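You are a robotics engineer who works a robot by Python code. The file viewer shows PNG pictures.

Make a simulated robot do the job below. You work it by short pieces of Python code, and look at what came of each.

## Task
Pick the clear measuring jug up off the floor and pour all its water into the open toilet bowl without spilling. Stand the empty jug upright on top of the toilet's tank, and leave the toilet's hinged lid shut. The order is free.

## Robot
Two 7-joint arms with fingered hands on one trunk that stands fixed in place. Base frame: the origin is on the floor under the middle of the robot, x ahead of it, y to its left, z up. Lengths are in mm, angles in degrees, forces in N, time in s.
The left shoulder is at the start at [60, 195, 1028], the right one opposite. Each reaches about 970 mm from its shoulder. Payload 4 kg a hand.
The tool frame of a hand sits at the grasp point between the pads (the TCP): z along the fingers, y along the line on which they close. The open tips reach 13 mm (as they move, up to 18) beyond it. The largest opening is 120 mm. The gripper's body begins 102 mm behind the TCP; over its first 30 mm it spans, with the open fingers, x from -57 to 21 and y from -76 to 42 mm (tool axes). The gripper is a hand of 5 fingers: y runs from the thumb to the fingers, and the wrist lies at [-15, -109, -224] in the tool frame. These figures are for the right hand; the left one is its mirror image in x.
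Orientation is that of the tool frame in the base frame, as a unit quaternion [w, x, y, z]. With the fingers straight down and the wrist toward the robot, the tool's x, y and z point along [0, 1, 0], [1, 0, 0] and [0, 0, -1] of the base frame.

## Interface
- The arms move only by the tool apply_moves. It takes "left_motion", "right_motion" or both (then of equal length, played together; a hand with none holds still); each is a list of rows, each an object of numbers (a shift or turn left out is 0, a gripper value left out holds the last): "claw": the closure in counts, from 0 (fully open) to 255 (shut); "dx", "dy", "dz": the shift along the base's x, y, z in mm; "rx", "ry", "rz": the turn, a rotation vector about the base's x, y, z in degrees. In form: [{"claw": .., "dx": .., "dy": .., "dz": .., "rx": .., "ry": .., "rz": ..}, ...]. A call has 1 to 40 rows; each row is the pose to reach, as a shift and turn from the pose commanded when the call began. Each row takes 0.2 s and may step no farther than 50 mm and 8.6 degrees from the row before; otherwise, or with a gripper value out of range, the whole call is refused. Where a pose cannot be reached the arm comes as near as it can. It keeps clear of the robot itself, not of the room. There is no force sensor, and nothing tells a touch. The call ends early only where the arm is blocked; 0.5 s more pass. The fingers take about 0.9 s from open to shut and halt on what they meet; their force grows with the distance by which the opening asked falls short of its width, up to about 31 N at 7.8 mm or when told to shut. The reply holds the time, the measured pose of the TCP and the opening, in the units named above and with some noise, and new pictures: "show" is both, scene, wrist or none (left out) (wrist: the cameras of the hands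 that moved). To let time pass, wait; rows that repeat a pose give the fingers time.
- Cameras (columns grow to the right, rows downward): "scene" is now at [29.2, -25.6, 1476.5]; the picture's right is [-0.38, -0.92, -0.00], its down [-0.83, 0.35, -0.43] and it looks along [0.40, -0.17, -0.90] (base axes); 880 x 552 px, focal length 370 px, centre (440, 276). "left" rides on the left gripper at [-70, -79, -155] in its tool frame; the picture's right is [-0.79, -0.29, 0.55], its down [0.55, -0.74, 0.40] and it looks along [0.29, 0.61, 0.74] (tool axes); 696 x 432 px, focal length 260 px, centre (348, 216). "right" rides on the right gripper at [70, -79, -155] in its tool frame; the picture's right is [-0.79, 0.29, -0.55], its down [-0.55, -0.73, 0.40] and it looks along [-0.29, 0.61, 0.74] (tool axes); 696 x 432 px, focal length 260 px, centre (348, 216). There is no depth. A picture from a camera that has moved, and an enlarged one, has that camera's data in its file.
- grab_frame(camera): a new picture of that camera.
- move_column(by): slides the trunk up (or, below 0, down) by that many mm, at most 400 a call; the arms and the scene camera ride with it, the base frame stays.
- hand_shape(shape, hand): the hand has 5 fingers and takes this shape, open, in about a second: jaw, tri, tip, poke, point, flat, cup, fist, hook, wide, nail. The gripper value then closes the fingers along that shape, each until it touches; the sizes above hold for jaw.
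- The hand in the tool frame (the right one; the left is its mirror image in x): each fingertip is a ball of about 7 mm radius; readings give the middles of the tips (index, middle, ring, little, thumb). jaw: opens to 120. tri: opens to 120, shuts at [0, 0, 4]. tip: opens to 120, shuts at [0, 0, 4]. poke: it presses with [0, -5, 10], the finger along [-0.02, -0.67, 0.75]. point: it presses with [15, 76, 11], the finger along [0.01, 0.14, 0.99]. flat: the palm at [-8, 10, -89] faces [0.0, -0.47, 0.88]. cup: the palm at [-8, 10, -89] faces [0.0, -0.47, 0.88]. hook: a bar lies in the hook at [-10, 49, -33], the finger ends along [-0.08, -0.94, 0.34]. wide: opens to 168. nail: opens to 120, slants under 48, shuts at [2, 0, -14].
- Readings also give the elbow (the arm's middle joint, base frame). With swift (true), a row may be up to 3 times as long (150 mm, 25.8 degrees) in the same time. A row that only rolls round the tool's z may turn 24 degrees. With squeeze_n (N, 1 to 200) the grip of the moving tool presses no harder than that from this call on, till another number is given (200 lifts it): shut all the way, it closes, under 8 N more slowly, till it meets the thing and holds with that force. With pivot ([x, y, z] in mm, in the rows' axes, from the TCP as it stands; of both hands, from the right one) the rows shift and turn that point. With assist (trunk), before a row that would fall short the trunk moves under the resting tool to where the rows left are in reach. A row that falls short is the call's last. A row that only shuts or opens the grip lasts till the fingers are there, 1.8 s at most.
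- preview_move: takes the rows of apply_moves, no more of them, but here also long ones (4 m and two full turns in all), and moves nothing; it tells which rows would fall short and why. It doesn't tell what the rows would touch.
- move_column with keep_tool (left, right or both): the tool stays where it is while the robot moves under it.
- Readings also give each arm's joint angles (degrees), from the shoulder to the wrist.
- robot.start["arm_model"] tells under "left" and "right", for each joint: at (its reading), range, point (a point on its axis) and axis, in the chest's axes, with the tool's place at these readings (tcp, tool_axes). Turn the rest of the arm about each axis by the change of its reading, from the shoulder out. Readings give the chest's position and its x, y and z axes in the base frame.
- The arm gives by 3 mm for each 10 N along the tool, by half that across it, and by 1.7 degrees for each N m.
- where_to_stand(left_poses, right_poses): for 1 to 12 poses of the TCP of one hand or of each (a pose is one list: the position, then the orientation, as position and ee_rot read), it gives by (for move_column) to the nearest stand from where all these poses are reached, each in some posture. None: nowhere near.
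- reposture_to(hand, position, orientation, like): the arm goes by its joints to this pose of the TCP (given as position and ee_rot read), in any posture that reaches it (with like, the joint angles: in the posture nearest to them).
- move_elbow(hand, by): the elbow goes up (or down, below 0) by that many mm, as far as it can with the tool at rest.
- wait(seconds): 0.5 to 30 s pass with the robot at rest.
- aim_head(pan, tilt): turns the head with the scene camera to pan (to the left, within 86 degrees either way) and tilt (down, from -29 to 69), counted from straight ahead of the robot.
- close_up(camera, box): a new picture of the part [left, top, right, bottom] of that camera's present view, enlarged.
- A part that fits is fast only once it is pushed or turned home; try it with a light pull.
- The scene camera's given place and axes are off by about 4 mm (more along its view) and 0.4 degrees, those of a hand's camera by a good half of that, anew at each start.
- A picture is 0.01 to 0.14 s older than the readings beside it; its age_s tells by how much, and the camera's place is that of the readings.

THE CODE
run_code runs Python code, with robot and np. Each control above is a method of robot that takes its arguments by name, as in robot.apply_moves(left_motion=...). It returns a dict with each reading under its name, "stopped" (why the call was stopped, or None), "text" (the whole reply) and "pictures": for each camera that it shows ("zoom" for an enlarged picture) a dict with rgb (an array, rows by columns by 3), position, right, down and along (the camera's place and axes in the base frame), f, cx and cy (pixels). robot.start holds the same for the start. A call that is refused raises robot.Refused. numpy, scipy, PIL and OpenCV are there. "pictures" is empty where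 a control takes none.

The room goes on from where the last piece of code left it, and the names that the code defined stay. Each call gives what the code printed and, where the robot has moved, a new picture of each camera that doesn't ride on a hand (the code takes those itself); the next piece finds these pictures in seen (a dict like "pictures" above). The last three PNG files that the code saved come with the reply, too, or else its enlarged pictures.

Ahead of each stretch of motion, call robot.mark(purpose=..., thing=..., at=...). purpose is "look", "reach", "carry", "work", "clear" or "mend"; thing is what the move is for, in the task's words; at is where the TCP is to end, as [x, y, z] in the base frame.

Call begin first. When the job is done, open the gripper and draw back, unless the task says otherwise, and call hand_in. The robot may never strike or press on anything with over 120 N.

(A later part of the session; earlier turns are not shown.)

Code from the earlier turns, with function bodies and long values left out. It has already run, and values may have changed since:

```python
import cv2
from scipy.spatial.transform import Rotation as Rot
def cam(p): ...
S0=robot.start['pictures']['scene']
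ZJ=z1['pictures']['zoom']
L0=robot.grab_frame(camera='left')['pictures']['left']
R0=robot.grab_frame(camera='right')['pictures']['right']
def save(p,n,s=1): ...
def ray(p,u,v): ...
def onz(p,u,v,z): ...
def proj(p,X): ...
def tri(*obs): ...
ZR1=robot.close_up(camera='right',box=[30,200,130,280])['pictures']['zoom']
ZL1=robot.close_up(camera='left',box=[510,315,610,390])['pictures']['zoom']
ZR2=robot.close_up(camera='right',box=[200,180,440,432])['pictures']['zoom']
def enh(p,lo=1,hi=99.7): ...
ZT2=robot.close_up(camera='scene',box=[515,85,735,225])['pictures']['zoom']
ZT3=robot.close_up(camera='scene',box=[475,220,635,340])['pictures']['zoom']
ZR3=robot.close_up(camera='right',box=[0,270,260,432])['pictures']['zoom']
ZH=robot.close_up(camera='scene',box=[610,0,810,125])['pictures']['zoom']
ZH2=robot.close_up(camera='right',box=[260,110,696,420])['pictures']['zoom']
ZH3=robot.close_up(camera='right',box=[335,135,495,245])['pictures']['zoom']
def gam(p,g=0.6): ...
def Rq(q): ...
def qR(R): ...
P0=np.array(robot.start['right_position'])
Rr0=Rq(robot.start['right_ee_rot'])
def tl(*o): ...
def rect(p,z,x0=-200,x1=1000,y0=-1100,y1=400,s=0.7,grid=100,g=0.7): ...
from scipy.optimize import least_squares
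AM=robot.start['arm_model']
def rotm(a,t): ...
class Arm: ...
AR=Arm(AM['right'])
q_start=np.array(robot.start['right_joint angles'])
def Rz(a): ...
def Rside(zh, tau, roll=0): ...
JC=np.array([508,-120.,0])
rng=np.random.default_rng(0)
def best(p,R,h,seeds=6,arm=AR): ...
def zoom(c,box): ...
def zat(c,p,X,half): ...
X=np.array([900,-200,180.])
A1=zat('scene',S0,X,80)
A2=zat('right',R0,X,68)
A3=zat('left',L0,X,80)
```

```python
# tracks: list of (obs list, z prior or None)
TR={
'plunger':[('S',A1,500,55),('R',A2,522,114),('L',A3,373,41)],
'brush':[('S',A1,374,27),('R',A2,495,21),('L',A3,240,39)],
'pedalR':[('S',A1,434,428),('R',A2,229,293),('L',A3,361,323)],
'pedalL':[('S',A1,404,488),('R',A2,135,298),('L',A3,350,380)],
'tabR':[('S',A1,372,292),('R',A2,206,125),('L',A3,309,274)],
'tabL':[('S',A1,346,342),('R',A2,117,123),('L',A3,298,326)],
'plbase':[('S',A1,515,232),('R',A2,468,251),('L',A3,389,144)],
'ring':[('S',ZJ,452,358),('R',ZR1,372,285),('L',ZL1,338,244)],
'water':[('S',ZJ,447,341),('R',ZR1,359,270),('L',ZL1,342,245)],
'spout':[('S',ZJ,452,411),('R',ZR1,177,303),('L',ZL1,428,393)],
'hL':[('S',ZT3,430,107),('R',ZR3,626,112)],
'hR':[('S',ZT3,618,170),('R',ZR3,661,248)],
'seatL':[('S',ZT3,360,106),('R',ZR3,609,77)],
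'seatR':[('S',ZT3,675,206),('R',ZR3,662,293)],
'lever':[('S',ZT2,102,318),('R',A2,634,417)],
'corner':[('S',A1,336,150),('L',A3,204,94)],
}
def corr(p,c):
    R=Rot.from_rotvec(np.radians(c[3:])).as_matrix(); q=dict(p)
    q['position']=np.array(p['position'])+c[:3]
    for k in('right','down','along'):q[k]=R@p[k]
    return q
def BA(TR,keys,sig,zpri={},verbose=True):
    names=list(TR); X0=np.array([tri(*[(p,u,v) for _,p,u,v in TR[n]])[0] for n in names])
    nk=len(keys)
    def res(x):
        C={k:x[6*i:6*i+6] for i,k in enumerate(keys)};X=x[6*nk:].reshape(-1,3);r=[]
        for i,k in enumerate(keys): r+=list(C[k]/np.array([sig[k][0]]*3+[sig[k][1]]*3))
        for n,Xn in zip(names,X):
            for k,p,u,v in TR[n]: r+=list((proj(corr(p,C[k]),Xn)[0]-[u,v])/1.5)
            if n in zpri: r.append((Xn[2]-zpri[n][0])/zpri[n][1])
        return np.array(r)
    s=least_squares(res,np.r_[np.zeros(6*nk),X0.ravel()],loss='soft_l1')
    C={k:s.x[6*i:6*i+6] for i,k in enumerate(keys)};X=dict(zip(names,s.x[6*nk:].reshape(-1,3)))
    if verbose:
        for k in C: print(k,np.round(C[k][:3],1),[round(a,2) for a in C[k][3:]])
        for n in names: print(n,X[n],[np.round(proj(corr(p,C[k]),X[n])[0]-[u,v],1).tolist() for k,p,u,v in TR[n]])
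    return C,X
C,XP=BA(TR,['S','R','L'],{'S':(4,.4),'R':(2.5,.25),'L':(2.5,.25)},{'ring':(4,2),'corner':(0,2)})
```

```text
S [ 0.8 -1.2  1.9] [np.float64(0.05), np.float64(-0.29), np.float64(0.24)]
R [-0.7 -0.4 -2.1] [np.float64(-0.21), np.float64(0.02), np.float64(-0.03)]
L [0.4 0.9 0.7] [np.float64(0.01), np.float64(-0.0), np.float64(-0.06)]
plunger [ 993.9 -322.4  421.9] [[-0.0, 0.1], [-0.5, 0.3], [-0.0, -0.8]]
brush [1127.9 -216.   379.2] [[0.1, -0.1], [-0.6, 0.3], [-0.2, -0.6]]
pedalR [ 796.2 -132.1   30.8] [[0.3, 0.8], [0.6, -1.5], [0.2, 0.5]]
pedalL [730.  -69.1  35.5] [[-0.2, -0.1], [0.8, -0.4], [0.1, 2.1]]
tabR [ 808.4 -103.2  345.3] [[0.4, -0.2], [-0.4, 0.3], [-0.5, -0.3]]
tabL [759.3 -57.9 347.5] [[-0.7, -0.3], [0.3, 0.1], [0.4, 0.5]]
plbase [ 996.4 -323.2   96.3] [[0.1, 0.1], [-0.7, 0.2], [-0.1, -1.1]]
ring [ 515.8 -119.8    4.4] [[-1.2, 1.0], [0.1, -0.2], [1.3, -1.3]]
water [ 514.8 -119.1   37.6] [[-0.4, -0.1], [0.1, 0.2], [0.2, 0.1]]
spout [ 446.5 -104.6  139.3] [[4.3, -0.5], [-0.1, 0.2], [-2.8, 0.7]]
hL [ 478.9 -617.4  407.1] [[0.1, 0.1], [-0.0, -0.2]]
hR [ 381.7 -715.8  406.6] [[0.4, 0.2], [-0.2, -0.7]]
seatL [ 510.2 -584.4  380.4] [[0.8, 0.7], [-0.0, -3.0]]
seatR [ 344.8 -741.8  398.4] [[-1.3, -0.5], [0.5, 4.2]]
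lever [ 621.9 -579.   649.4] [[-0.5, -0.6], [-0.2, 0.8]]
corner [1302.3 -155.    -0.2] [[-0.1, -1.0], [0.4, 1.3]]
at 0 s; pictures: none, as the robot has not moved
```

```python
cS=lambda p:corr(p,C['S']); cR=lambda p:corr(p,C['R']); cL=lambda p:corr(p,C['L'])
JC=np.array([515,-119.5,0])
HC=(XP['hL']+XP['hR'])/2; U=XP['hL']-XP['hR'];U[2]=0;U/=np.linalg.norm(U);F=np.array([-U[1],U[0],0]);UP=np.array([0,0,1.])
print(HC,np.degrees(np.arctan2(U[1],U[0])))
def T(X): X=np.array(X)-[HC[0],HC[1],0]; return np.stack([X@F,X@U,X@UP],-1)
def Ti(f,u,z): return np.array([HC[0],HC[1],0])+f*F+u*U+z*UP
def onpl(p,u,v,P,n):
    o,d=ray(p,u,v);return o+d*((P-o)@n)/(d@n)
oS=[(95,480),(105,410),(135,335),(180,275),(240,228),(300,195),(360,178),(430,173),(500,182),(560,203),(610,235),(655,280),(683,330),(693,385),(680,440),(650,490)]
oR=[(203,190),(212,160),(232,128),(258,107),(275,104),(300,112),(330,135),(355,165),(378,205),(399,330),(396,365),(385,392),(360,410),(335,409),(300,395),(265,370),(237,338)]
import matplotlib; matplotlib.use('Agg'); import matplotlib.pyplot as plt
fig,ax=plt.subplots(1,4,figsize=(16,5))
for a,b in zip(ax,(0,4,8,12)):
    e=np.cos(np.radians(b))*UP-np.sin(np.radians(b))*F; n=np.cross(e,U); P=HC+F*0
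    for p,o,c in((cS(ZT2),oS,'r.-'),(cR(ZR2),oR,'b.-')):
        Q=np.array([onpl(p,u,v,P,n)-HC for u,v in o]); a.plot(Q@U,Q@e,c)
    a.set_aspect('equal');a.grid();a.set_title(b)
plt.tight_layout();plt.savefig('a.png',dpi=80)
def rectT(p,z,f0=-350,f1=500,u0=-350,u1=350,s=1.1,g=0.9,grid=50):
    H=int((f1-f0)*s);W=int((u1-u0)*s)
    fs=f0+np.arange(H)/s; us=u1-np.arange(W)/s
    Ff,Uu=np.meshgrid(fs,us,indexing='ij')
    P=np.array([HC[0],HC[1],z])+Ff.reshape(-1,1)*F+Uu.reshape(-1,1)*U
    uv=proj(p,P); w=(P-p['position'])@p['along']; uv[w<1]=-10
    im=cv2.remap(gam(p,g),uv[:,0].reshape(H,W).astype(np.float32),uv[:,1].reshape(H,W).astype(np.float32),cv2.INTER_CUBIC)
    ov=im.copy()
    for x in range(int(np.ceil(f0/grid))*grid,f1+1,grid):
        r=int((x-f0)*s); cv2.line(ov,(0,r),(W,r),(255,255,0) if x==0 else (0,160,255),1)
    for y in range(int(np.ceil(u0/grid))*grid,u1+1,grid):
        c=int((u1-y)*s); cv2.line(ov,(c,0),(c,H),(255,255,0) if y==0 else (0,160,255),1)
    im=cv2.addWeighted(im,.6,ov,.4,0)
    for x in range(int(np.ceil(f0/grid))*grid,f1+1,grid): cv2.putText(im,str(x),(2,int((x-f0)*s)-2),0,0.4,(255,255,0),1)
    for y in range(int(np.ceil(u0/grid))*grid,u1+1,grid): cv2.putText(im,str(y),(int((u1-y)*s)+2,12),0,0.4,(255,255,0),1)
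    return im
save(np.hstack([rectT(cR(R0),410,f0=-50),rectT(cS(S0),410,f0=-50)]),'b.png')
save(np.hstack([rectT(cR(ZR2),725,f1=50),rectT(cS(ZT2),725,f1=50)]),'c.png')
```

```text
[ 430.3 -666.6  406.8] 45.36323435234692
Traceback (most recent call last):
  File "code12", line 12, in <module>
    import matplotlib; matplotlib.use('Agg'); import matplotlib.pyplot as plt
    ^^^^^^^^^^^^^^^^^
ModuleNotFoundError: No module named 'matplotlib'
at 0 s; pictures: none, as the robot has not moved
```

```python
ims=[]
for b in (0,4,8,12):
    im=np.full((520,420,3),255,np.uint8)
    for k in range(0,520,50): cv2.line(im,(0,500-k),(420,500-k),(220,220,220),1)
    for k in range(-200,201,50): cv2.line(im,(210+k,0),(210+k,520),(220,220,220),1)
    e=np.cos(np.radians(b))*UP-np.sin(np.radians(b))*F; n=np.cross(e,U); P=HC+F*0
    for p,o,c in((cS(ZT2),oS,(255,0,0)),(cR(ZR2),oR,(0,0,255))):
        Q=np.array([onpl(p,u,v,P,n)-HC for u,v in o])
        cv2.polylines(im,[np.c_[210-Q@U,500-Q@e].astype(np.int32)],False,c,1,cv2.LINE_AA)
    cv2.putText(im,str(b),(5,15),0,.5,(0,0,0));ims.append(im)
save(np.hstack(ims),'a.png')
def rectT(p,z,f0=-350,f1=500,u0=-350,u1=350,s=1.1,g=0.9,grid=50):
    H=int((f1-f0)*s);W=int((u1-u0)*s)
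    fs=f0+np.arange(H)/s; us=u1-np.arange(W)/s
    Ff,Uu=np.meshgrid(fs,us,indexing='ij')
    P=np.array([HC[0],HC[1],z])+Ff.reshape(-1,1)*F+Uu.reshape(-1,1)*U
    uv=proj(p,P); w=(P-p['position'])@p['along']; uv[w<1]=-10
    im=cv2.remap(gam(p,g),uv[:,0].reshape(H,W).astype(np.float32),uv[:,1].reshape(H,W).astype(np.float32),cv2.INTER_CUBIC)
    ov=im.copy()
    for x in range(int(np.ceil(f0/grid))*grid,f1+1,grid):
        r=int((x-f0)*s); cv2.line(ov,(0,r),(W,r),(255,255,0) if x==0 else (0,160,255),1)
    for y in range(int(np.ceil(u0/grid))*grid,u1+1,grid):
        c=int((u1-y)*s); cv2.line(ov,(c,0),(c,H),(255,255,0) if y==0 else (0,160,255),1)
    im=cv2.addWeighted(im,.6,ov,.4,0)
    for x in range(int(np.ceil(f0/grid))*grid,f1+1,grid): cv2.putText(im,str(x),(2,int((x-f0)*s)-2),0,0.4,(255,255,0),1)
    for y in range(int(np.ceil(u0/grid))*grid,u1+1,grid): cv2.putText(im,str(y),(int((u1-y)*s)+2,12),0,0.4,(255,255,0),1)
    return im
save(np.hstack([rectT(cR(R0),410,f0=-50),rectT(cS(S0),410,f0=-50)]),'b.png')
save(np.hstack([rectT(cR(ZR2),725,f1=50),rectT(cS(ZT2),725,f1=50)]),'c.png')
```

```text
at 0 s; pictures: a.png, b.png, c.png
```

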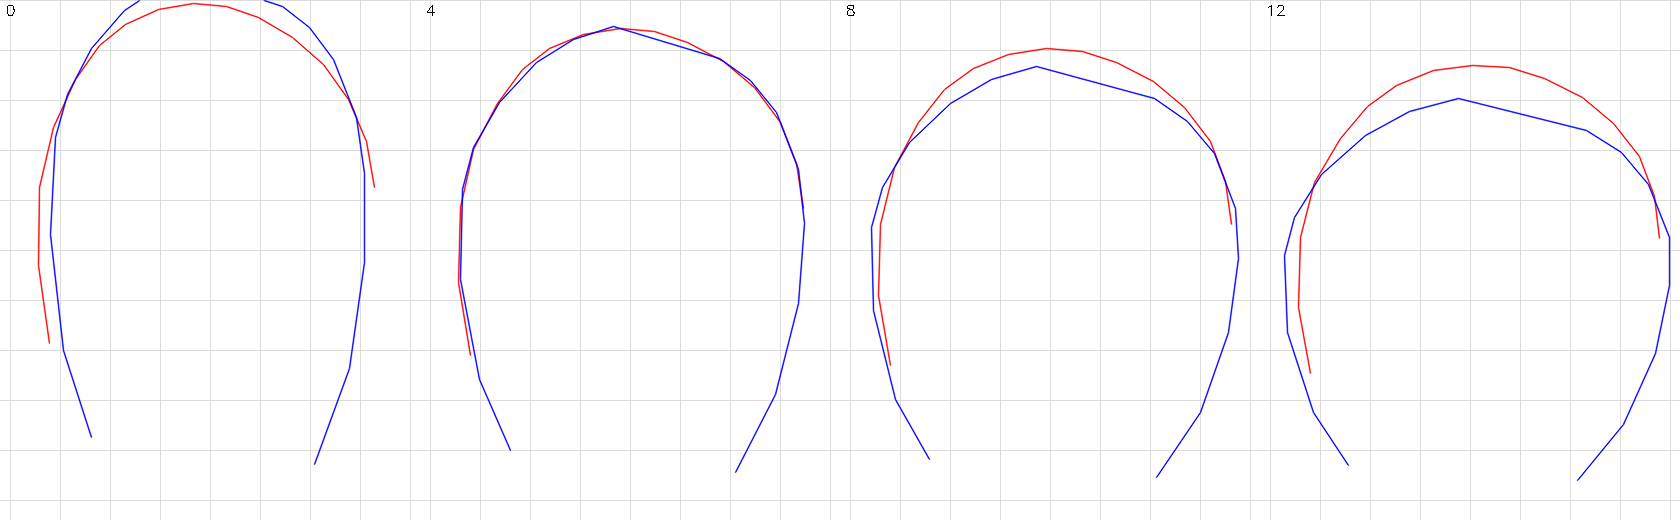

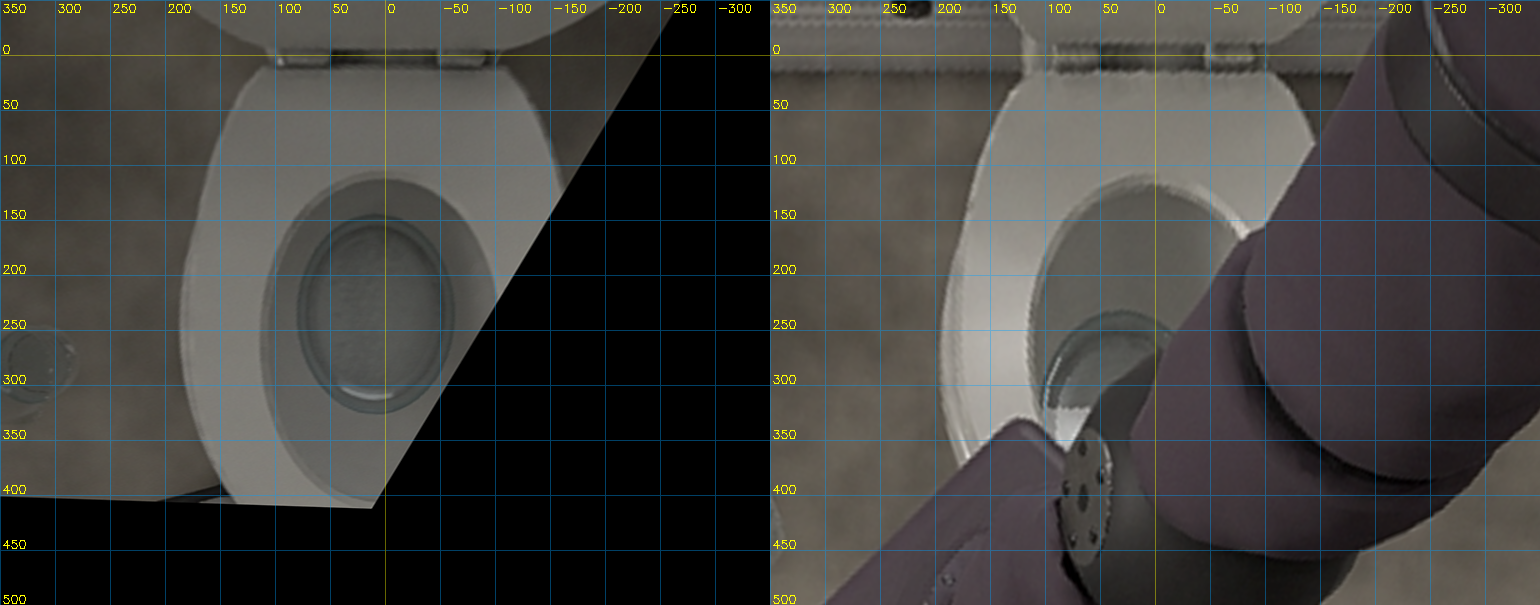

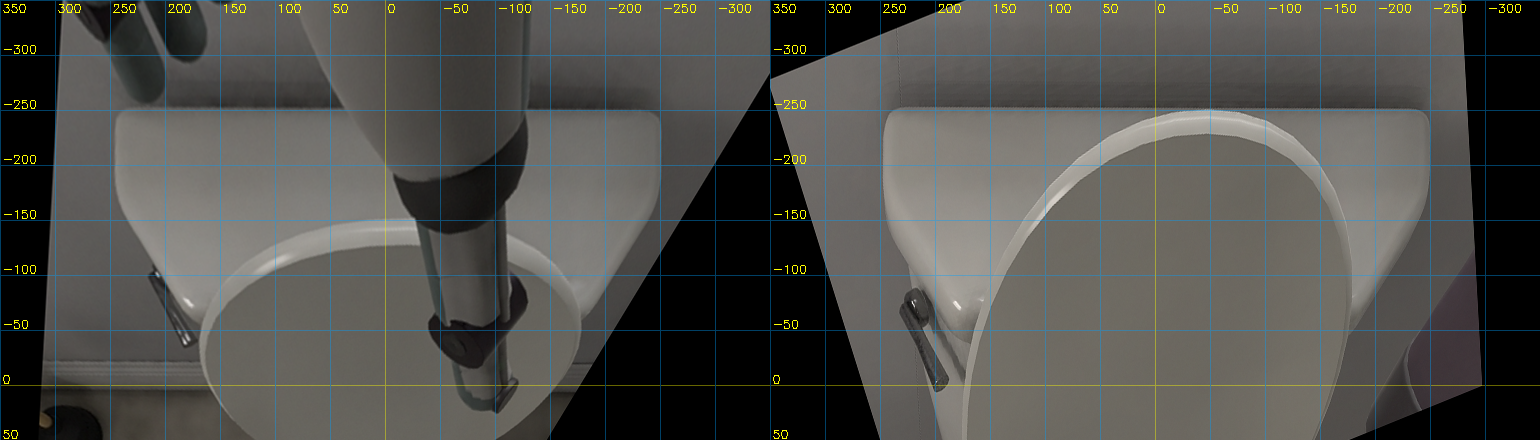

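```python
robot.mark(purpose='reach',thing='clear measuring jug',at=[520,-125,68])
r=robot.hand_shape(shape='wide',hand='right');print(r['text'])
ZHw=zoom('scene',[600,0,810,132]);ZH2w=zoom('right',[260,110,696,420]);ZH3w=zoom('right',[335,115,495,225])
save(gam(ZHw),'a.png');save(gam(ZH2w),'b.png');save(gam(ZH3w),'c.png')
```

```text
time_s: 0.9
left_position: [615.8, -3.1, 1154.0]
left_ee_rot: [-0.002, 0.707, 0.707, 0.0]
left_grip_width: 119.9
left_shape: jaw
left_fingertips: [[-5.7, 66.5, 5.7], [11.3, 67.1, 5.3], [28.0, 67.5, -0.8], [42.9, 68.6, -18.1], [0.2, -66.9, 2.2]]
left_joint angles: [-37.3, 22.5, 1.1, 87.9, -45.0, 57.2, 52.6]
left_elbow: [195.7, 200.4, 1357.3]
right_position: [402.1, -577.9, 1074.4]
right_ee_rot: [-0.002, 0.708, 0.707, 0.0]
right_grip_width: 167.7
right_shape: wide
right_fingertips: [[5.5, 91.1, -12.0], [-11.0, 90.4, -11.9], [-27.8, 89.5, -16.1], [-45.6, 89.0, -32.8], [0.9, -89.7, -14.3]]
right_joint angles: [38.5, -5.4, -1.6, 93.1, 12.7, 52.7, -51.0]
right_elbow: [61.5, -319.2, 1362.4]
trunk travel left (down, up): [-450.0, 140.0]
chest position: [0.5, -0.6, 1027.5]
chest axes: [[1.0, 0.0, -0.0013], [0.0, 1.0, 0.0012], [0.0013, -0.0012, 1.0]]
head pan, tilt: [-22.6, 64.3]
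at 1 s; pictures: scene, a.png, b.png, c.png
```

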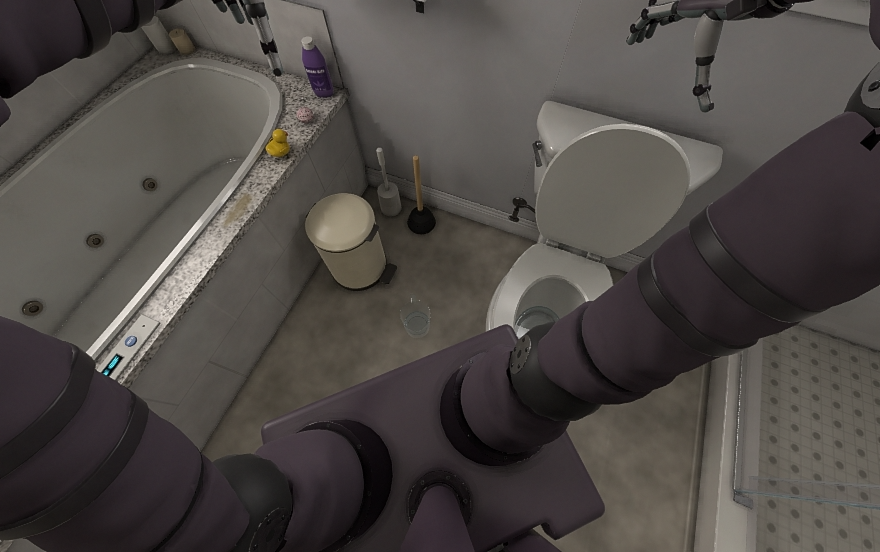

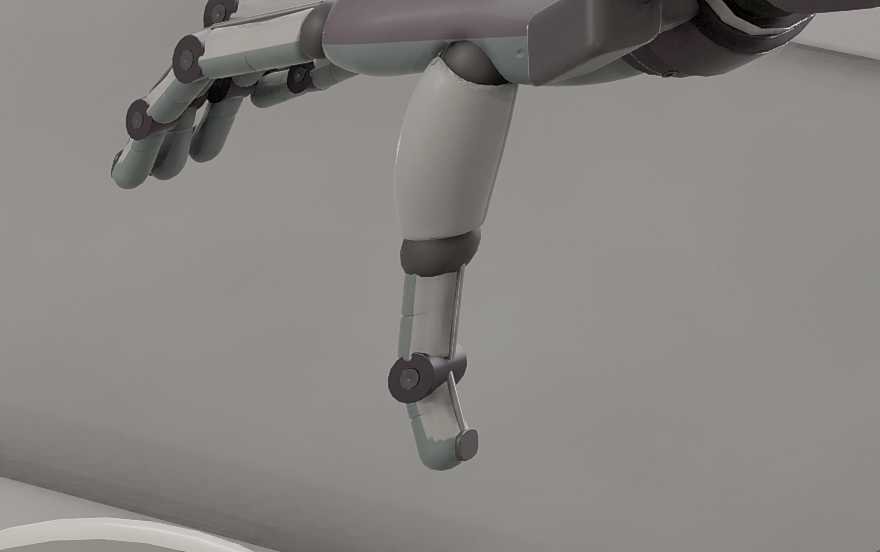

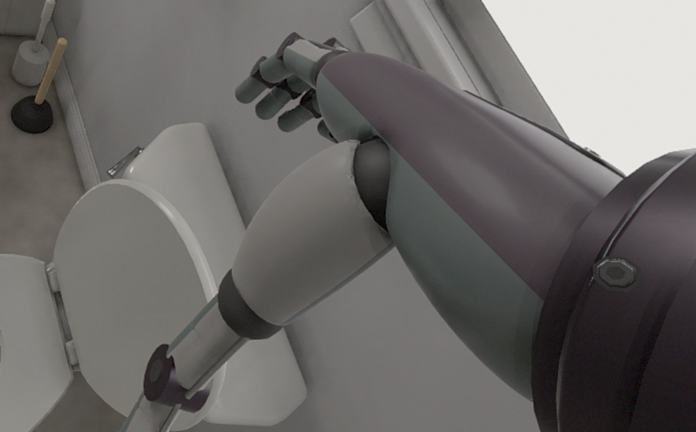

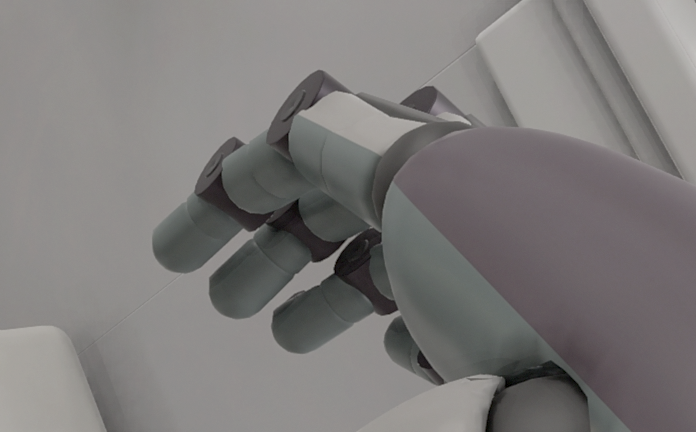

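```python
def tl2(a,b):
    X,e=tri((cS(a[0]),)+a[1:],(cR(b[0]),)+b[1:]); return Rr0.T@(X-P0),e
print('jaw')
print('thumb tip',tl2((ZH,345,471),(ZH2,138,378)))
print('thumb IP disc',tl2((ZH,354,396),(ZH2,160,338)))
print('thumb IP',tl2((ZH,374,390),(ZH2,178,350)))
print('thumb MCP',tl2((ZH,406,262),(ZH2,248,295)))
print('idx tip',tl2((ZH,107,259),(ZH3,108,272)))
print('idx DIP disc',tl2((ZH,112,206),(ZH3,141,197)))
print('idx PIP disc',tl2((ZH,156,131),(ZH3,222,130)))
print('wide')
print('thumb IP disc',tl2((ZHw,409,378),(ZH2w,156,368)))
print('thumb MCP',tl2((ZHw,440,245),(ZH2w,252,302)))
print('idx tip',tl2((ZHw,130,170),(ZH3w,180,245)))
print('idx DIP disc',tl2((ZHw,137,119),(ZH3w,212,168)))
print('idx PIP disc',tl2((ZHw,186,59),(ZH3w,293,103)))
print('idx MCP',tl2((ZHw,322,32),(ZH3w,432,180)))
# window sill
print('sill L end',T(onpl(cR(R0),690/1.5,92/1.5,Ti(-240,0,0),F)),T(onpl(cR(R0),690/1.5,92/1.5,Ti(-280,0,0),F)))
print('sill scene',T(onpl(cS(S0),830,15,Ti(-240,0,0),F)),T(onpl(cS(S0),830,15,Ti(-280,0,0),F)))
print('wall base',T(onz(cS(A1),700,285,0)),T(onz(cS(A1),860,328,0)))
```

```text
jaw
thumb tip (array([  2.8, -66.9,   4.2]), [1.9, 1.9])
thumb IP disc (array([ 10.1, -56. , -20.5]), [0.8, 0.8])
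thumb IP (array([  2.2, -56.8, -21. ]), [1.1, 1.1])
thumb MCP (array([  2.6, -40.1, -56.5]), [1.1, 1.1])
idx tip (array([ 5.2, 71.6, 10.3]), [0.2, 0.2])
idx DIP disc (array([ 13.2,  74.4, -11.3]), [0.1, 0.1])
idx PIP disc (array([ 15.4,  68.9, -42.2]), [0.1, 0.1])
wide
thumb IP disc (array([ 10.4, -66.4, -27.3]), [0.6, 0.6])
thumb MCP (array([  2.3, -42.9, -59.6]), [1.2, 1.2])
idx tip (array([ 4.7, 95.9, -6.9]), [0.3, 0.3])
idx DIP disc (array([ 13.6,  95.8, -29. ]), [0.4, 0.4])
idx PIP disc (array([ 16.7,  83.5, -59. ]), [0.4, 0.4])
idx MCP (array([ 10.2,  38.7, -89.5]), [0.8, 0.8])
sill L end [-240.   288.9 1119.6] [-280.   312.3 1109.4]
sill scene [-240.  -224.2 1060.4] [-280.  -240.6 1043.2]
wall base [-238.8  402.8    0. ] [-255.3  178.3    0. ]
at 1 s; pictures: none, as the robot has not moved
```

```python
def hd(a): return np.array([np.cos(np.radians(a)),np.sin(np.radians(a)),0])
def grasp(zh,tau,roll=0,zg=66,fw=7,ly=6,c=None):
    c=JC if c is None else c
    R=Rside(zh,tau,roll); p=c+[0,0,zg]+hd(zh)*fw-hd(zh-90)*ly
    return p,R
qg0=np.array([-25,112,-3,58,-58,90,-108.])
for zh in (-58,-52,-46):
  for tau in (18,22,26):
    p,R=grasp(zh,tau)
    for h in (-450,-425):
        q,e,ea=AR.ik(p,R,qg0,h,ctr=.1,mar=0.5); print(zh,tau,h,q,round(e,1),round(ea,1),end=' | ')
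    print(robot.where_to_stand(right_poses=[list(p)+qR(R)])['text'][:150])
```

```text
-58 18 -450 [ -12.1  117.5   12.8   51.5  -80.8  106.8 -105.6] 12.4 2.5 | -58 18 -425 [ -12.1  117.5   11.7   50.5  -80.7  103.6 -104.1] 32.4 6.3 | by: None
-58 22 -450 [ -19.5  117.5    2.2   50.2  -66.    99.4 -111.7] 0.1 0.0 | -58 22 -425 [ -12.2  117.5   11.5   50.7  -79.3  102.1 -107.7] 20.3 3.9 | by: None
-58 26 -450 [ -23.4  114.3   -2.9   54.7  -57.9   92.9 -114.5] 0.1 0.0 | -58 26 -425 [ -14.2  117.5    8.3   51.1  -73.8   99.  -112.2] 4.2 0.7 | by: None
-52 18 -450 [ -17.3  117.5    4.5   55.5  -75.4  101.2 -106.7] 0.6 0.1 | -52 18 -425 [ -11.5  117.5   10.9   55.3  -85.4  103.2 -103.5] 23.9 4.4 | by: None
-52 22 -450 [ -25.8  115.1   -5.5   58.7  -60.8   91.2 -111.1] 0.0 0.0 | -52 22 -425 [ -12.3  117.5    9.8   55.4  -82.6  100.9 -107.4] 10.1 1.9 | by: None
-52 26 -450 [ -25.5  111.7   -4.7   63.   -60.6   88.2 -112.4] 0.0 0.0 | -52 26 -425 [ -23.6  117.1   -4.3   55.4  -62.2   89.6 -114.2] 0.1 0.0 | by: None
-46 18 -450 [ -28.2  116.2   -7.9   62.5  -63.9   89.7 -107.2] 0.0 0.0 | -46 18 -425 [ -12.2  117.5    8.    59.7  -87.7  101.5 -103.1] 15.0 2.6 | by: None
-46 22 -450 [ -28.   112.9   -7.2   66.7  -63.8   86.7 -108.6] 0.0 0.0 | -46 22 -425 [ -23.2  117.5   -3.9   59.7  -69.7   90.3 -109.2] 0.0 0.0 | by: None
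-46 26 -450 [ -27.6  109.9   -6.5   70.3  -63.8   83.9 -110.2] 0.0 0.0 | -46 26 -425 [ -25.8  114.7   -6.3   63.7  -65.    84.9 -111.6] 0.0 0.0 | by: None
at 1 s; pictures: scene
```

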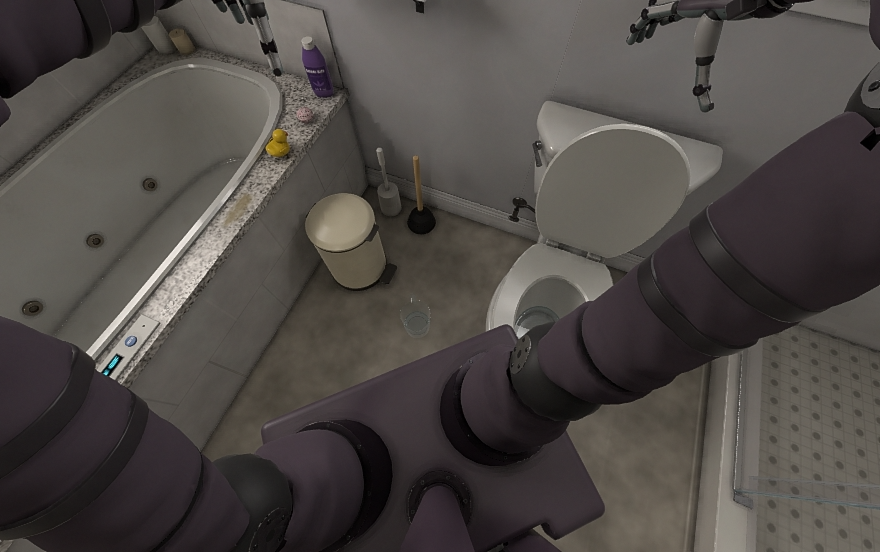

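```python
def wts(*poses):
    r=robot.where_to_stand(right_poses=[[float(a) for a in p]+qR(R) for p,R in poses]); return r.get('by')
import time
t0=time.time()
for zh in (-52,-30,0):
  for tau in (22,35,50):
    print(zh,tau,[ (zg,wts(grasp(zh,tau,zg=zg))) for zg in (70,110,160)],round(time.time()-t0))
def row(p,R,p0,R0_,**k):
    d=p-p0; rv=np.degrees(Rot.from_matrix(R@R0_.T).as_rotvec())
    return dict(dx=float(d[0]),dy=float(d[1]),dz=float(d[2]),rx=float(rv[0]),ry=float(rv[1]),rz=float(rv[2]),**k)
p,R=grasp(-52,22)
print(robot.preview_move(right_motion=[row(p+[0,0,450+z],R,P0,Rr0) for z in (200,150,100,50,25,0)])['text'])
```

```text
-52 22 [(70, None), (110, -400.0), (160, -400.0)] 0
-52 35 [(70, -400.0), (110, -400.0), (160, -400.0)] 0
-52 50 [(70, -400.0), (110, -400.0), (160, -400.0)] 1
-30 22 [(70, None), (110, -400.0), (160, -400.0)] 1
-30 35 [(70, -400.0), (110, -400.0), (160, -400.0)] 1
-30 50 [(70, -400.0), (110, -400.0), (160, -400.0)] 1
0 22 [(70, None), (110, None), (160, None)] 1
0 35 [(70, None), (110, None), (160, None)] 2
0 50 [(70, -400.0), (110, -300.0), (160, -300.0)] 2
right hand would fall short: row 1, 2, 3, 4, 5, 6 (row 1: joint 4 at its end (1 is at the shoulder); short by 360.0 mm and 91.0 degrees; another posture of the arm reaches the last pose; with assist the robot looks for a place from which the rows are in reach)
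right fingertips at the last pose, as now bent (base frame): [[445.0, -168.0, 528.0], [442.0, -163.0, 512.0], [436.0, -155.0, 498.0], [423.0, -136.0, 487.0], [586.0, -54.0, 523.0]]
at 1 s; pictures: scene
```

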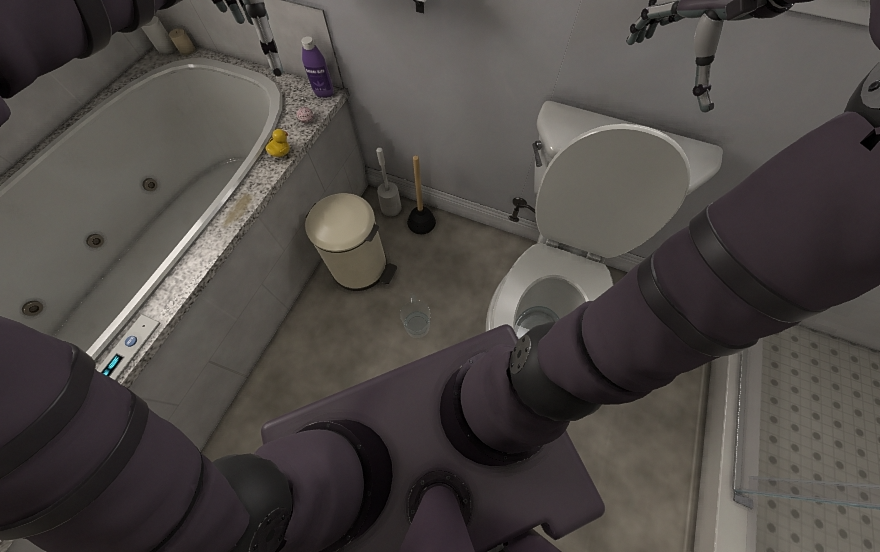

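```python
for zh in (-58,-52,-46):
    print(zh,[(tau,wts(grasp(zh,tau,zg=66+50))) for tau in (16,18,20,22,26)])
SH=167.8
# toilet frame refined by 1 degree
U=hd(44.6);F=hd(134.6)
BOWL=Ti(258,3,0); print('bowl',BOWL)
def hand_spheres(op=0.):
    # op 0: holding the jug (~120), 1: wide
    a=lambda j,w:np.array(j)*(1-op)+np.array(w)*op
    ch=[([2,-19,-108],[2,-19,-108],17),([2,-30,-82],[2,-31,-84],17),([2,-40,-57],[2,-43,-60],13),([2,-57,-21],[2,-66,-28],10),([0,-67,2],[0,-90,-14],8)]
    S=[np.r_[a(j,w),r] for j,w,r in ch]
    for x0,x1,dz in((12,6,0),(-8,-11,0),(-28,-28,-5),(-47,-44,-20)):
        for t,(j,w) in zip((0,.25,.5,.75,1),[([38,-90],[38,-90]),([53,-67],[60,-76]),([68,-44],[82,-61]),([72,-14],[93,-32]),([67,5],[91,-12])]):
            yz=a(j,w); S.append(np.r_[x0+(x1-x0)*t,yz[0],yz[1]+dz*t,10 if t<1 else 8])
    for x in (6,-17,-42):
        for y,z in((18,-101),(-8,-115),(-32,-128)): S.append([x,y,z,17])
    for t in (0,.33,.66,1): S.append(np.r_[np.array([-15,-58,-156])*(1-t)+np.array([-15,-109,-224])*t,45+10*t])
    S.append([70,-79,-158,25]);S.append([45,-75,-165,25])
    return np.array(S,float)
def sd_box(P,lo,hi):
    d=np.maximum(lo-P,P-hi); return np.linalg.norm(np.maximum(d,0),axis=1)+np.minimum(d.max(1),0)
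def sd_ell(f,u,fc,a,b):
    k0=np.hypot((f-fc)/a,u/b);k1=np.hypot((f-fc)/a**2,u/b**2)+1e-9; return k0*(k0-1)/k1
def comb(d2,dz): return np.hypot(np.maximum(d2,0),np.maximum(dz,0))+np.minimum(np.maximum(d2,dz),0)
def sd_lid(Q,ang):
    a=np.radians(ang); f=Q[:,0];z=Q[:,2]-407
    e=f*np.cos(a)+z*np.sin(a); w=-f*np.sin(a)+z*np.cos(a)
    d2=np.where(e>260,sd_ell(e,Q[:,1]-3,260,212,173),np.maximum(sd_ell(e,Q[:,1]-3,260,330,173),-e))
    return comb(d2,np.abs(w-8)-8)
def env(P,h,lid=94):
    Q=T(P); D={}
    D['bowl']=comb(np.minimum(sd_ell(Q[:,0],Q[:,1]-3,255,228,190),sd_box(Q[:,:2],np.array([-60,-125]),np.array([200,125]))),Q[:,2]-420)
    D['tank']=comb(np.maximum(sd_box(Q[:,:2],np.array([-255,-248]),np.array([-55,248])),(Q[:,0]+165)*.5+(np.abs(Q[:,1])-243)*.866),Q[:,2]-725)
    D['wall']=Q[:,0]+280
    D['lid']=sd_lid(Q,lid)
    D['chest']=sd_box(P,np.array([-120,-225,650+h]),np.array([175,225,872+h]))
    D['floor']=P[:,2]
    return D
def body(q,h,op=0):
    p,R,pts,axs=AR.fk(q,h); S=hand_spheres(op)
    P=list(p+S[:,:3]@R.T);r=list(S[:,3]);nm=['hand']*len(r)
    for t in np.linspace(0,1,7)[:-1]: P.append(pts[3]*(1-t)+pts[5]*t);r.append(60);nm.append('fore')
    for t in (.6,.8): P.append(pts[1]*(1-t)+pts[3]*t);r.append(60);nm.append('upper')
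    return np.array(P),np.array(r),nm
def clear(q,h,op=0,lid=94,thr=45):
    P,r,nm=body(q,h,op);D=env(P,h,lid);o=[]
    for k,d in D.items():
        i=np.argmin(d-r)
        if d[i]-r[i]<thr:o.append(f'{k}:{nm[i]}{i} {d[i]-r[i]:.0f}')
    return o
# jug frame: origin bottom centre, x spout, z up
def jug_in_tool(p,R,c=JC,sh=SH): return R.T@(c-p),R.T@Rz(sh)
def tool_from_jug(c,Rj,G):
    R=Rj@G[1].T; return c-R@G[0],R
LIP=np.array([70,0,139.])
def pour_pose(lip,sh,th,G):
    Rj=Rz(sh)@rotm(np.array([0,1.,0]),np.radians(th)); return tool_from_jug(lip-Rj@LIP,Rj,G)
pg,Rg=grasp(-53,22);G=jug_in_tool(pg,Rg)
qg,_,_=AR.ik(pg,Rg,qg0,-450,ctr=.1);print(qg,clear(qg,-450,1))
for h in (-50,-150):
  for sh in (170,150,135):
    q=np.array([0,70,0,100,-70,70,-100.]);print('h',h,'sh',sh)
    for th,z in((0,610),(60,540),(90,520),(115,520)):
        p,R=pour_pose(BOWL+[0,0,z],sh,th,G);q,e,ea=AR.ik(p,R,q,h,ctr=.1);print('  ',th,q,round(e),round(ea),clear(q,h))
```

```text
-58 [(16, None), (18, None), (20, None), (22, None), (26, None)]
-52 [(16, None), (18, None), (20, None), (22, -400.0), (26, -400.0)]
-46 [(16, -400.0), (18, -400.0), (20, -400.0), (22, -400.0), (26, -400.0)]
bowl [ 251.3 -480.8    0. ]
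[ -25.4  115.5   -5.2   57.3  -60.4   92.  -111.5] ['chest:upper46 31', 'floor:hand24 29']
h -50 sh 170
   0 [   2.8   87.9  -31.7  127.2 -111.2   69.1  -63.8] 0 0 []
   60 [   6.3   99.1  -30.8  112.5 -104.9   87.2  -10.6] 0 0 []
   90 [  5.1 102.9 -31.  108.1 -94.9  92.4  16.2] 0 0 ['bowl:hand37 37']
   115 [  2.8 103.7 -31.1 108.1 -84.7  93.7  39.7] 0 0 ['bowl:hand37 39']
h -50 sh 150
   0 [  7.8  82.2 -25.5 118.7 -90.9  65.2 -78.7] 0 0 []
   60 [  7.1  96.5 -29.6 103.4 -87.2  78.5 -24. ] 0 0 []
   90 [  6.4 100.7 -30.7  98.3 -78.8  85.5   1.4] 0 0 ['bowl:hand37 39']
   115 [  4.4 101.6 -31.4  97.7 -69.7  89.1  23.4] 0 0 ['bowl:hand37 41']
h -50 sh 135
   0 [ 13.5  79.4 -20.6 110.2 -76.6  67.5 -89. ] 0 0 []
   60 [ 10.   95.6 -29.2  94.5 -73.4  77.  -35.4] 0 0 []
   90 [  9.1 100.6 -31.6  88.7 -65.9  84.7 -10.5] 0 0 ['bowl:hand37 40']
   115 [  7.2 101.8 -33.1  87.7 -57.6  89.6  11. ] 0 0 ['bowl:hand37 42']
h -150 sh 170
   0 [  -0.6   71.   -33.4  142.4 -115.5   72.1  -66.2] 0 0 []
   60 [   1.9   83.9  -31.5  130.1 -108.9   89.3   -8.7] 0 0 []
   90 [ -1.6  89.1 -32.5 126.7 -97.1  91.6  19.6] 0 0 ['bowl:hand37 37']
   115 [ -5.7  91.  -33.4 126.6 -85.8  90.2  42.7] 0 0 ['bowl:hand37 39']
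h -150 sh 150
   0 [  3.8  65.6 -26.  133.2 -92.7  67.8 -80.9] 0 0 []
   60 [  2.2  80.9 -30.  121.1 -90.8  79.4 -22.3] 0 0 []
   90 [ -0.7  86.5 -32.2 116.9 -80.9  83.6   3.9] 0 0 ['bowl:hand37 39']
   115 [ -4.3  88.7 -34.1 116.2 -70.4  84.9  25. ] 0 0 ['bowl:hand37 41']
h -150 sh 135
   0 [  9.1  63.5 -21.  124.4 -77.   69.6 -90.8] 0 0 []
   60 [  4.2  80.3 -29.9 112.4 -76.3  76.6 -33.6] 0 0 []
   90 [  1.1  86.5 -33.6 107.9 -67.4  81.4  -8.6] 0 0 ['bowl:hand37 40']
   115 [ -2.3  89.2 -36.4 106.7 -57.5  84.3  11.5] 0 0 ['bowl:hand37 42']
at 1 s; pictures: scene
```

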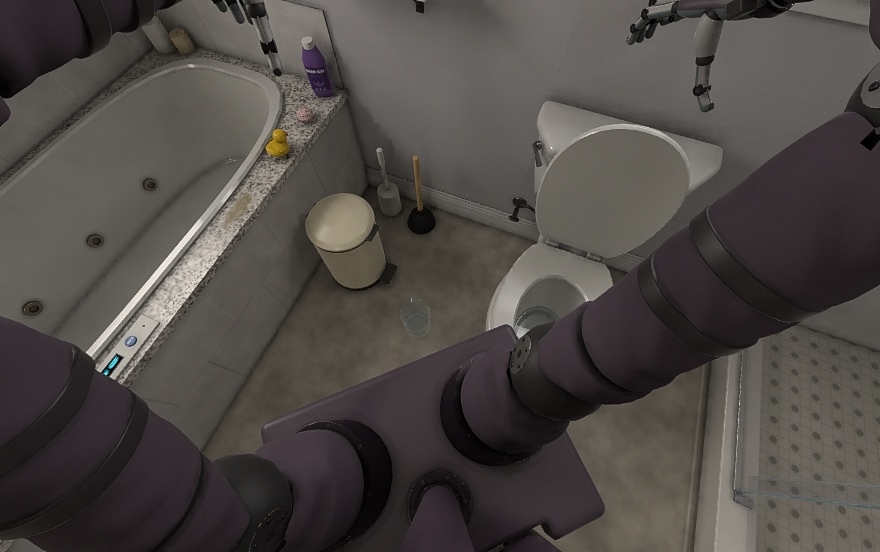

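```python
def state(r=None):
    global ST
    if r is not None: ST=r
    return np.array(ST['right_position']),Rq(ST['right_ee_rot']),np.array(ST['right_joint angles']),ST['chest position'][2]-1027.5
state(r)
CMD=[P0.copy(),Rr0.copy()]
def ang(Ra,Rb): return np.degrees(np.linalg.norm(Rot.from_matrix(Ra@Rb.T).as_rotvec()))
def resample(fn,vmax=42,wmax=7.5,ease=3,N=400):
    s=np.linspace(0,1,N);Ps=[fn(t) for t in s]
    c=np.r_[0,np.cumsum([max(np.linalg.norm(Ps[i+1][0]-Ps[i][0])/vmax,ang(Ps[i+1][1],Ps[i][1])/wmax) for i in range(N-1)])]
    L=c[-1]
    for n in range(1,200):
        v=np.array([min(1,(i+1)/(ease+1),(n-i)/(ease+1)) for i in range(n)])
        if v.sum()>=L:break
    d=np.cumsum(v)/v.sum()*L
    return [fn(np.interp(x,c,s)) for x in d]
def rows(poses,**k): return [row(p,R,CMD[0],CMD[1],**k) for p,R in poses]
def track(poses,q,h,op=0,lid=94,every=2,thr=45):
    for i,(p,R) in enumerate(poses):
        q,e,ea=AR.ik(p,R,q,h,ctr=.03)
        if i%every==0 or i==len(poses)-1: print(i,p,q,round(e),round(ea),clear(q,h,op,lid,thr))
    return q
ZH_,TAU=-50,23
pg,Rg=grasp(ZH_,TAU,zg=69)
ppre=pg-hd(ZH_)*70+[0,0,25]
qpre,e,ea=AR.ik(ppre,Rg,qg0,-450,ctr=.1);print(pg,ppre,qpre,e,ea)
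q0=state()[2]
e0=P0-AR.fk(q0)[0]
def f(t):
    p,R,_,_=AR.fk(q0+(qpre-q0)*t,0); return p+e0*(1-t),R
path=resample(f);print(len(path))
track(path,q0,0,1)
print(robot.preview_move(right_motion=rows(path))['text'])
```

```text
[ 524.1 -121.    69. ] [479.1 -67.4  94. ] [ -34.4  110.2   -1.5   69.1  -55.8   91.  -106. ] 0.03168394253618503 0.006923726922272937
32
0 [ 406.9 -575.  1067.3] [ 38.2  -3.5  -1.4  92.3  12.2  52.8 -51.7] 0 0 []
2 [ 427.7 -560.3 1034.3] [ 36.5   1.8   0.3  91.2   9.   54.6 -54.1] 0 0 []
4 [ 457.5 -532.4  984.6] [ 33.4  10.    3.   89.5   3.   57.4 -57.3] 0 0 []
6 [ 483.1 -500.4  938.3] [ 29.7  17.9   5.2  88.1  -3.4  60.1 -60.1] 0 0 []
8 [ 504.4 -465.5  895.4] [ 25.5  25.7   7.   86.8  -9.8  63.  -62.8] 0 0 []
10 [ 521.6 -428.5  855.3] [ 21.1  33.5   8.2  85.4 -16.1  66.1 -65.6] 0 0 []
12 [ 535.  -390.1  817.8] [ 16.5  41.2   9.1  84.1 -22.   69.3 -68.5] 0 0 []
14 [ 544.5 -350.7  782.4] [ 11.7  48.9   9.5  82.7 -27.7  72.6 -71.7] 0 0 []
16 [ 550.2 -310.8  748.9] [  6.7  56.6   9.5  81.2 -33.   75.9 -75.2] 0 0 []
18 [ 552.  -270.7  716.7] [  1.6  64.4   9.1  79.7 -37.9  79.1 -78.9] 0 0 []
20 [ 549.9 -230.9  685.7] [ -3.7  72.1   8.4  78.  -42.4  82.1 -83. ] 0 0 []
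22 [ 543.4 -192.   655.4] [ -9.3  79.9   7.2  76.4 -46.5  84.9 -87.3] 0 0 []
24 [ 532.6 -154.6  625.5] [-15.1  87.8   5.7  74.6 -50.3  87.4 -91.8] 0 0 []
26 [ 517.1 -119.6  595.8] [-21.   95.7   4.   72.8 -53.6  89.6 -96.4] 0 0 []
28 [497.  -88.  566.2] [ -27.2  103.8    2.2   70.9  -56.8   91.5 -101.1] 0 0 []
30 [482.2 -70.6 547.7] [ -31.5  108.9    0.8   69.7  -58.1   92.3 -104.3] 0 0 []
31 [479.1 -67.4 544. ] [ -32.7  110.     0.2   69.4  -58.    92.3 -105.1] 0 0 []
every row is in reach
right fingertips at the last pose, as now bent (base frame): [[402.0, -117.0, 556.0], [399.0, -112.0, 540.0], [392.0, -104.0, 526.0], [378.0, -86.0, 516.0], [538.0, 2.0, 552.0]]
at 1 s; pictures: scene
```

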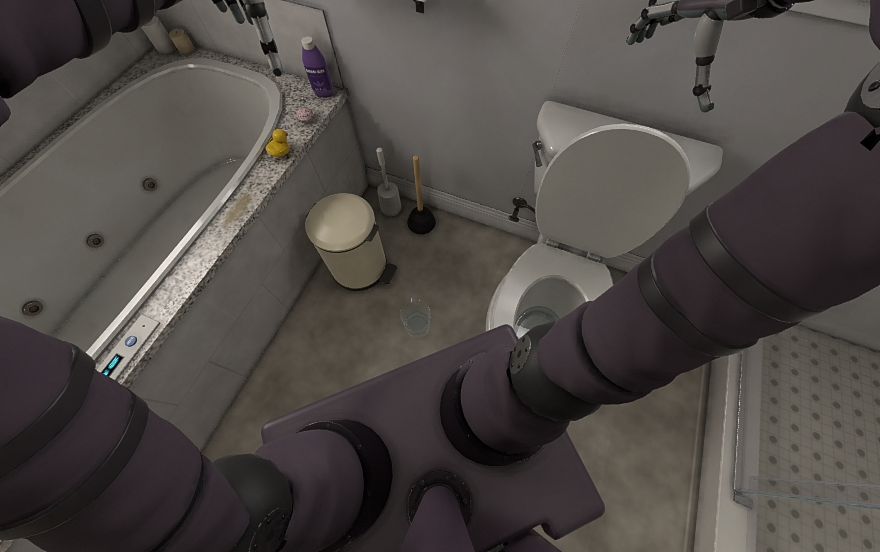

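```python
ext=[(ppre+(pg-ppre)*t+[0,0,450],Rg) for t in (.25,.5,.75,1)]+[(pg+[0,0,440],Rg)]
pv=robot.preview_move(right_motion=rows(path+ext))['text'];print(pv)
def go(poses,show='none',extra=None,**k):
    rs=rows(poses)
    if extra:
        for a,b in zip(rs,extra): a.update(b)
    r=robot.apply_moves(right_motion=rs,show=show,**k)
    p,R,q,h=state(r)
    if r['stopped'] or 'short' in r['text']: print('!!',r['stopped'],r['text'])
    CMD[0],CMD[1]=poses[-1][0].copy(),poses[-1][1].copy()
    print('t',r['time_s'],'p',p,'err',p-CMD[0],round(ang(R,CMD[1]),1),'q',q,'h',round(h,1),'w',r['right_grip_width'])
    return r
if pv.startswith('every'):
    robot.mark(purpose='reach',thing='clear measuring jug',at=[float(a) for a in pg])
    r=go(path,show='wrist');print(r['text'])
    R1=r['pictures']['right'];save(gam(R1,.8),'a.png',1.5)
```

```text
every row is in reach
right fingertips at the last pose, as now bent (base frame): [[447.0, -171.0, 521.0], [444.0, -165.0, 505.0], [437.0, -157.0, 491.0], [423.0, -139.0, 481.0], [583.0, -52.0, 517.0]]
t 8.6 p [477.1 -64.3 545.6] err [-2.   3.1  1.6] 0.4 q [ -26.8  109.1    6.9   71.3  -65.8   97.6 -101.6] h -1.4 w 168.0
time_s: 8.6
left_position: [613.6, -1.5, 1153.4]
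left_ee_rot: [-0.001, 0.707, 0.707, -0.001]
left_grip_width: 119.9
left_shape: jaw
left_fingertips: [[-5.7, 66.5, 5.7], [11.3, 67.1, 5.3], [28.0, 67.5, -0.8], [42.9, 68.6, -18.1], [0.2, -66.9, 2.2]]
left_joint angles: [-37.4, 22.4, 1.2, 87.6, -44.9, 57.5, 52.5]
left_elbow: [191.8, 203.6, 1351.5]
right_position: [477.1, -64.3, 545.6]
right_ee_rot: [0.234, 0.758, -0.352, 0.498]
right_grip_width: 168.0
right_shape: wide
right_fingertips: [[5.5, 91.1, -12.0], [-11.1, 91.1, -13.0], [-28.9, 91.3, -16.8], [-46.1, 90.1, -34.0], [0.5, -89.9, -15.3]]
right_joint angles: [-26.8, 109.1, 6.9, 71.3, -65.8, 97.6, -101.6]
right_elbow: [344.1, -4.2, 935.0]
right joints allow a turn about the tool's z of: [250.0, -30.0]
trunk travel left (down, up): [-450.0, 140.0]
chest position: [1.4, 0.4, 1026.1]
chest axes: [[1.0, 0.0, -0.0019], [0.0, 1.0, -0.0006], [0.0019, 0.0006, 1.0]]
head pan, tilt: [-22.6, 64.3]
at 9 s; pictures: scene, a.png
```

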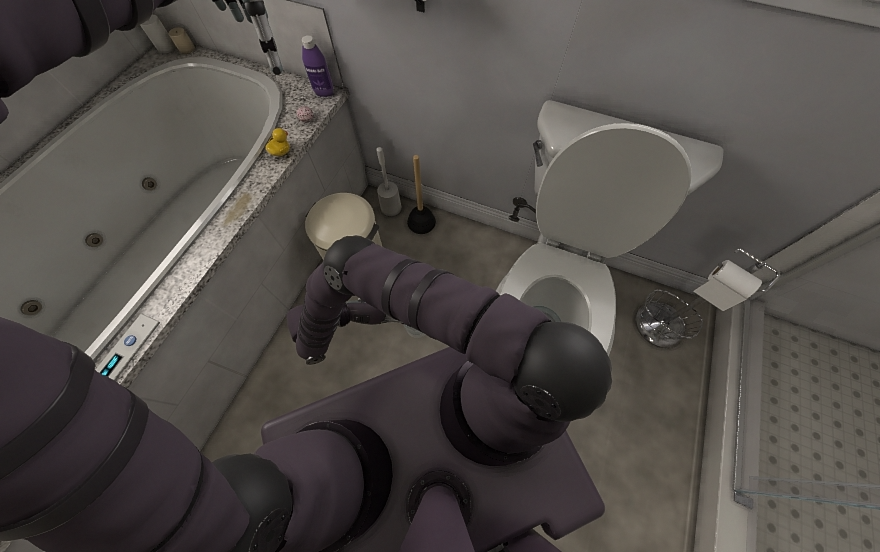

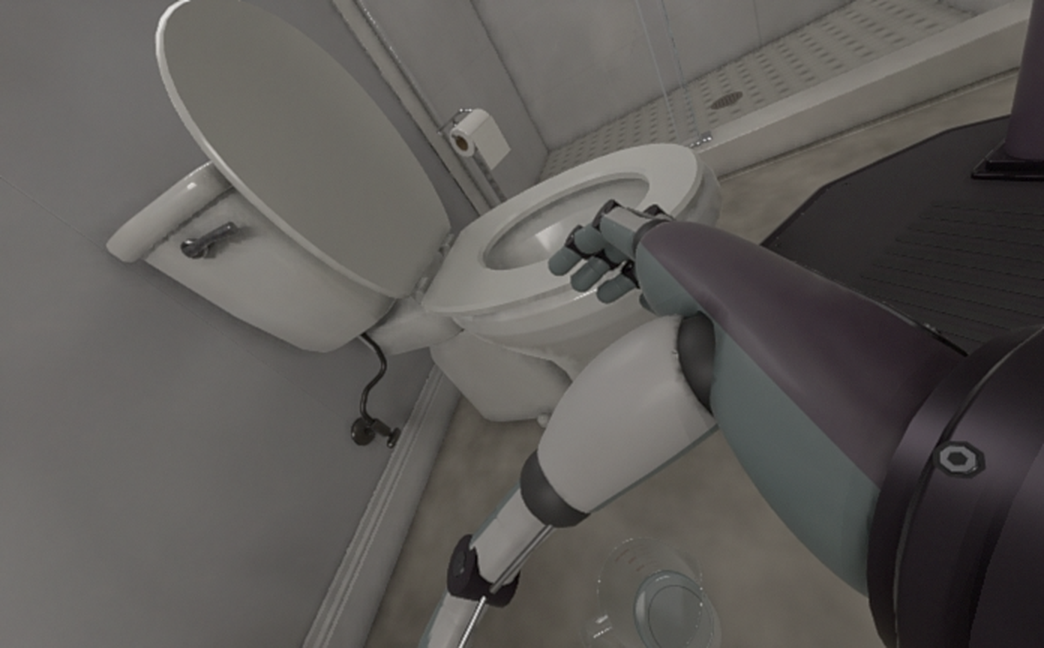

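```python
S1=seen['scene']
B1=zoom('right',[55,0,335,240]);B2=zoom('right',[265,70,495,230]);B3=zoom('right',[370,345,510,432])
for z in (20,60,120): print(z,[onz(R1,u/1.5,v/1.5,z) for u,v in((762,245),(820,187),(960,128))])
save(enh(B1),'a.png',1.5);save(enh(B2),'b.png',1.5);save(enh(B3),'c.png')
print('toilet paper',tri((S1,738,277),(R1,472/1.5,132/1.5)))
```

```text
20 [array([-162.9, -492.7,   20. ]), array([-376.8, -500.9,   20. ]), array([-594.4, -356.9,   20. ])]
60 [array([-124.3, -457.8,   60. ]), array([-325.1, -465.5,   60. ]), array([-529.3, -330.4,   60. ])]
120 [array([ -66.4, -405.5,  120. ]), array([-247.4, -412.4,  120. ]), array([-431.5, -290.6,  120. ])]
toilet paper (array([ 122.6, -996.5,  509.3]), [0.5, 0.5])
at 9 s; pictures: a.png, b.png, c.png
```

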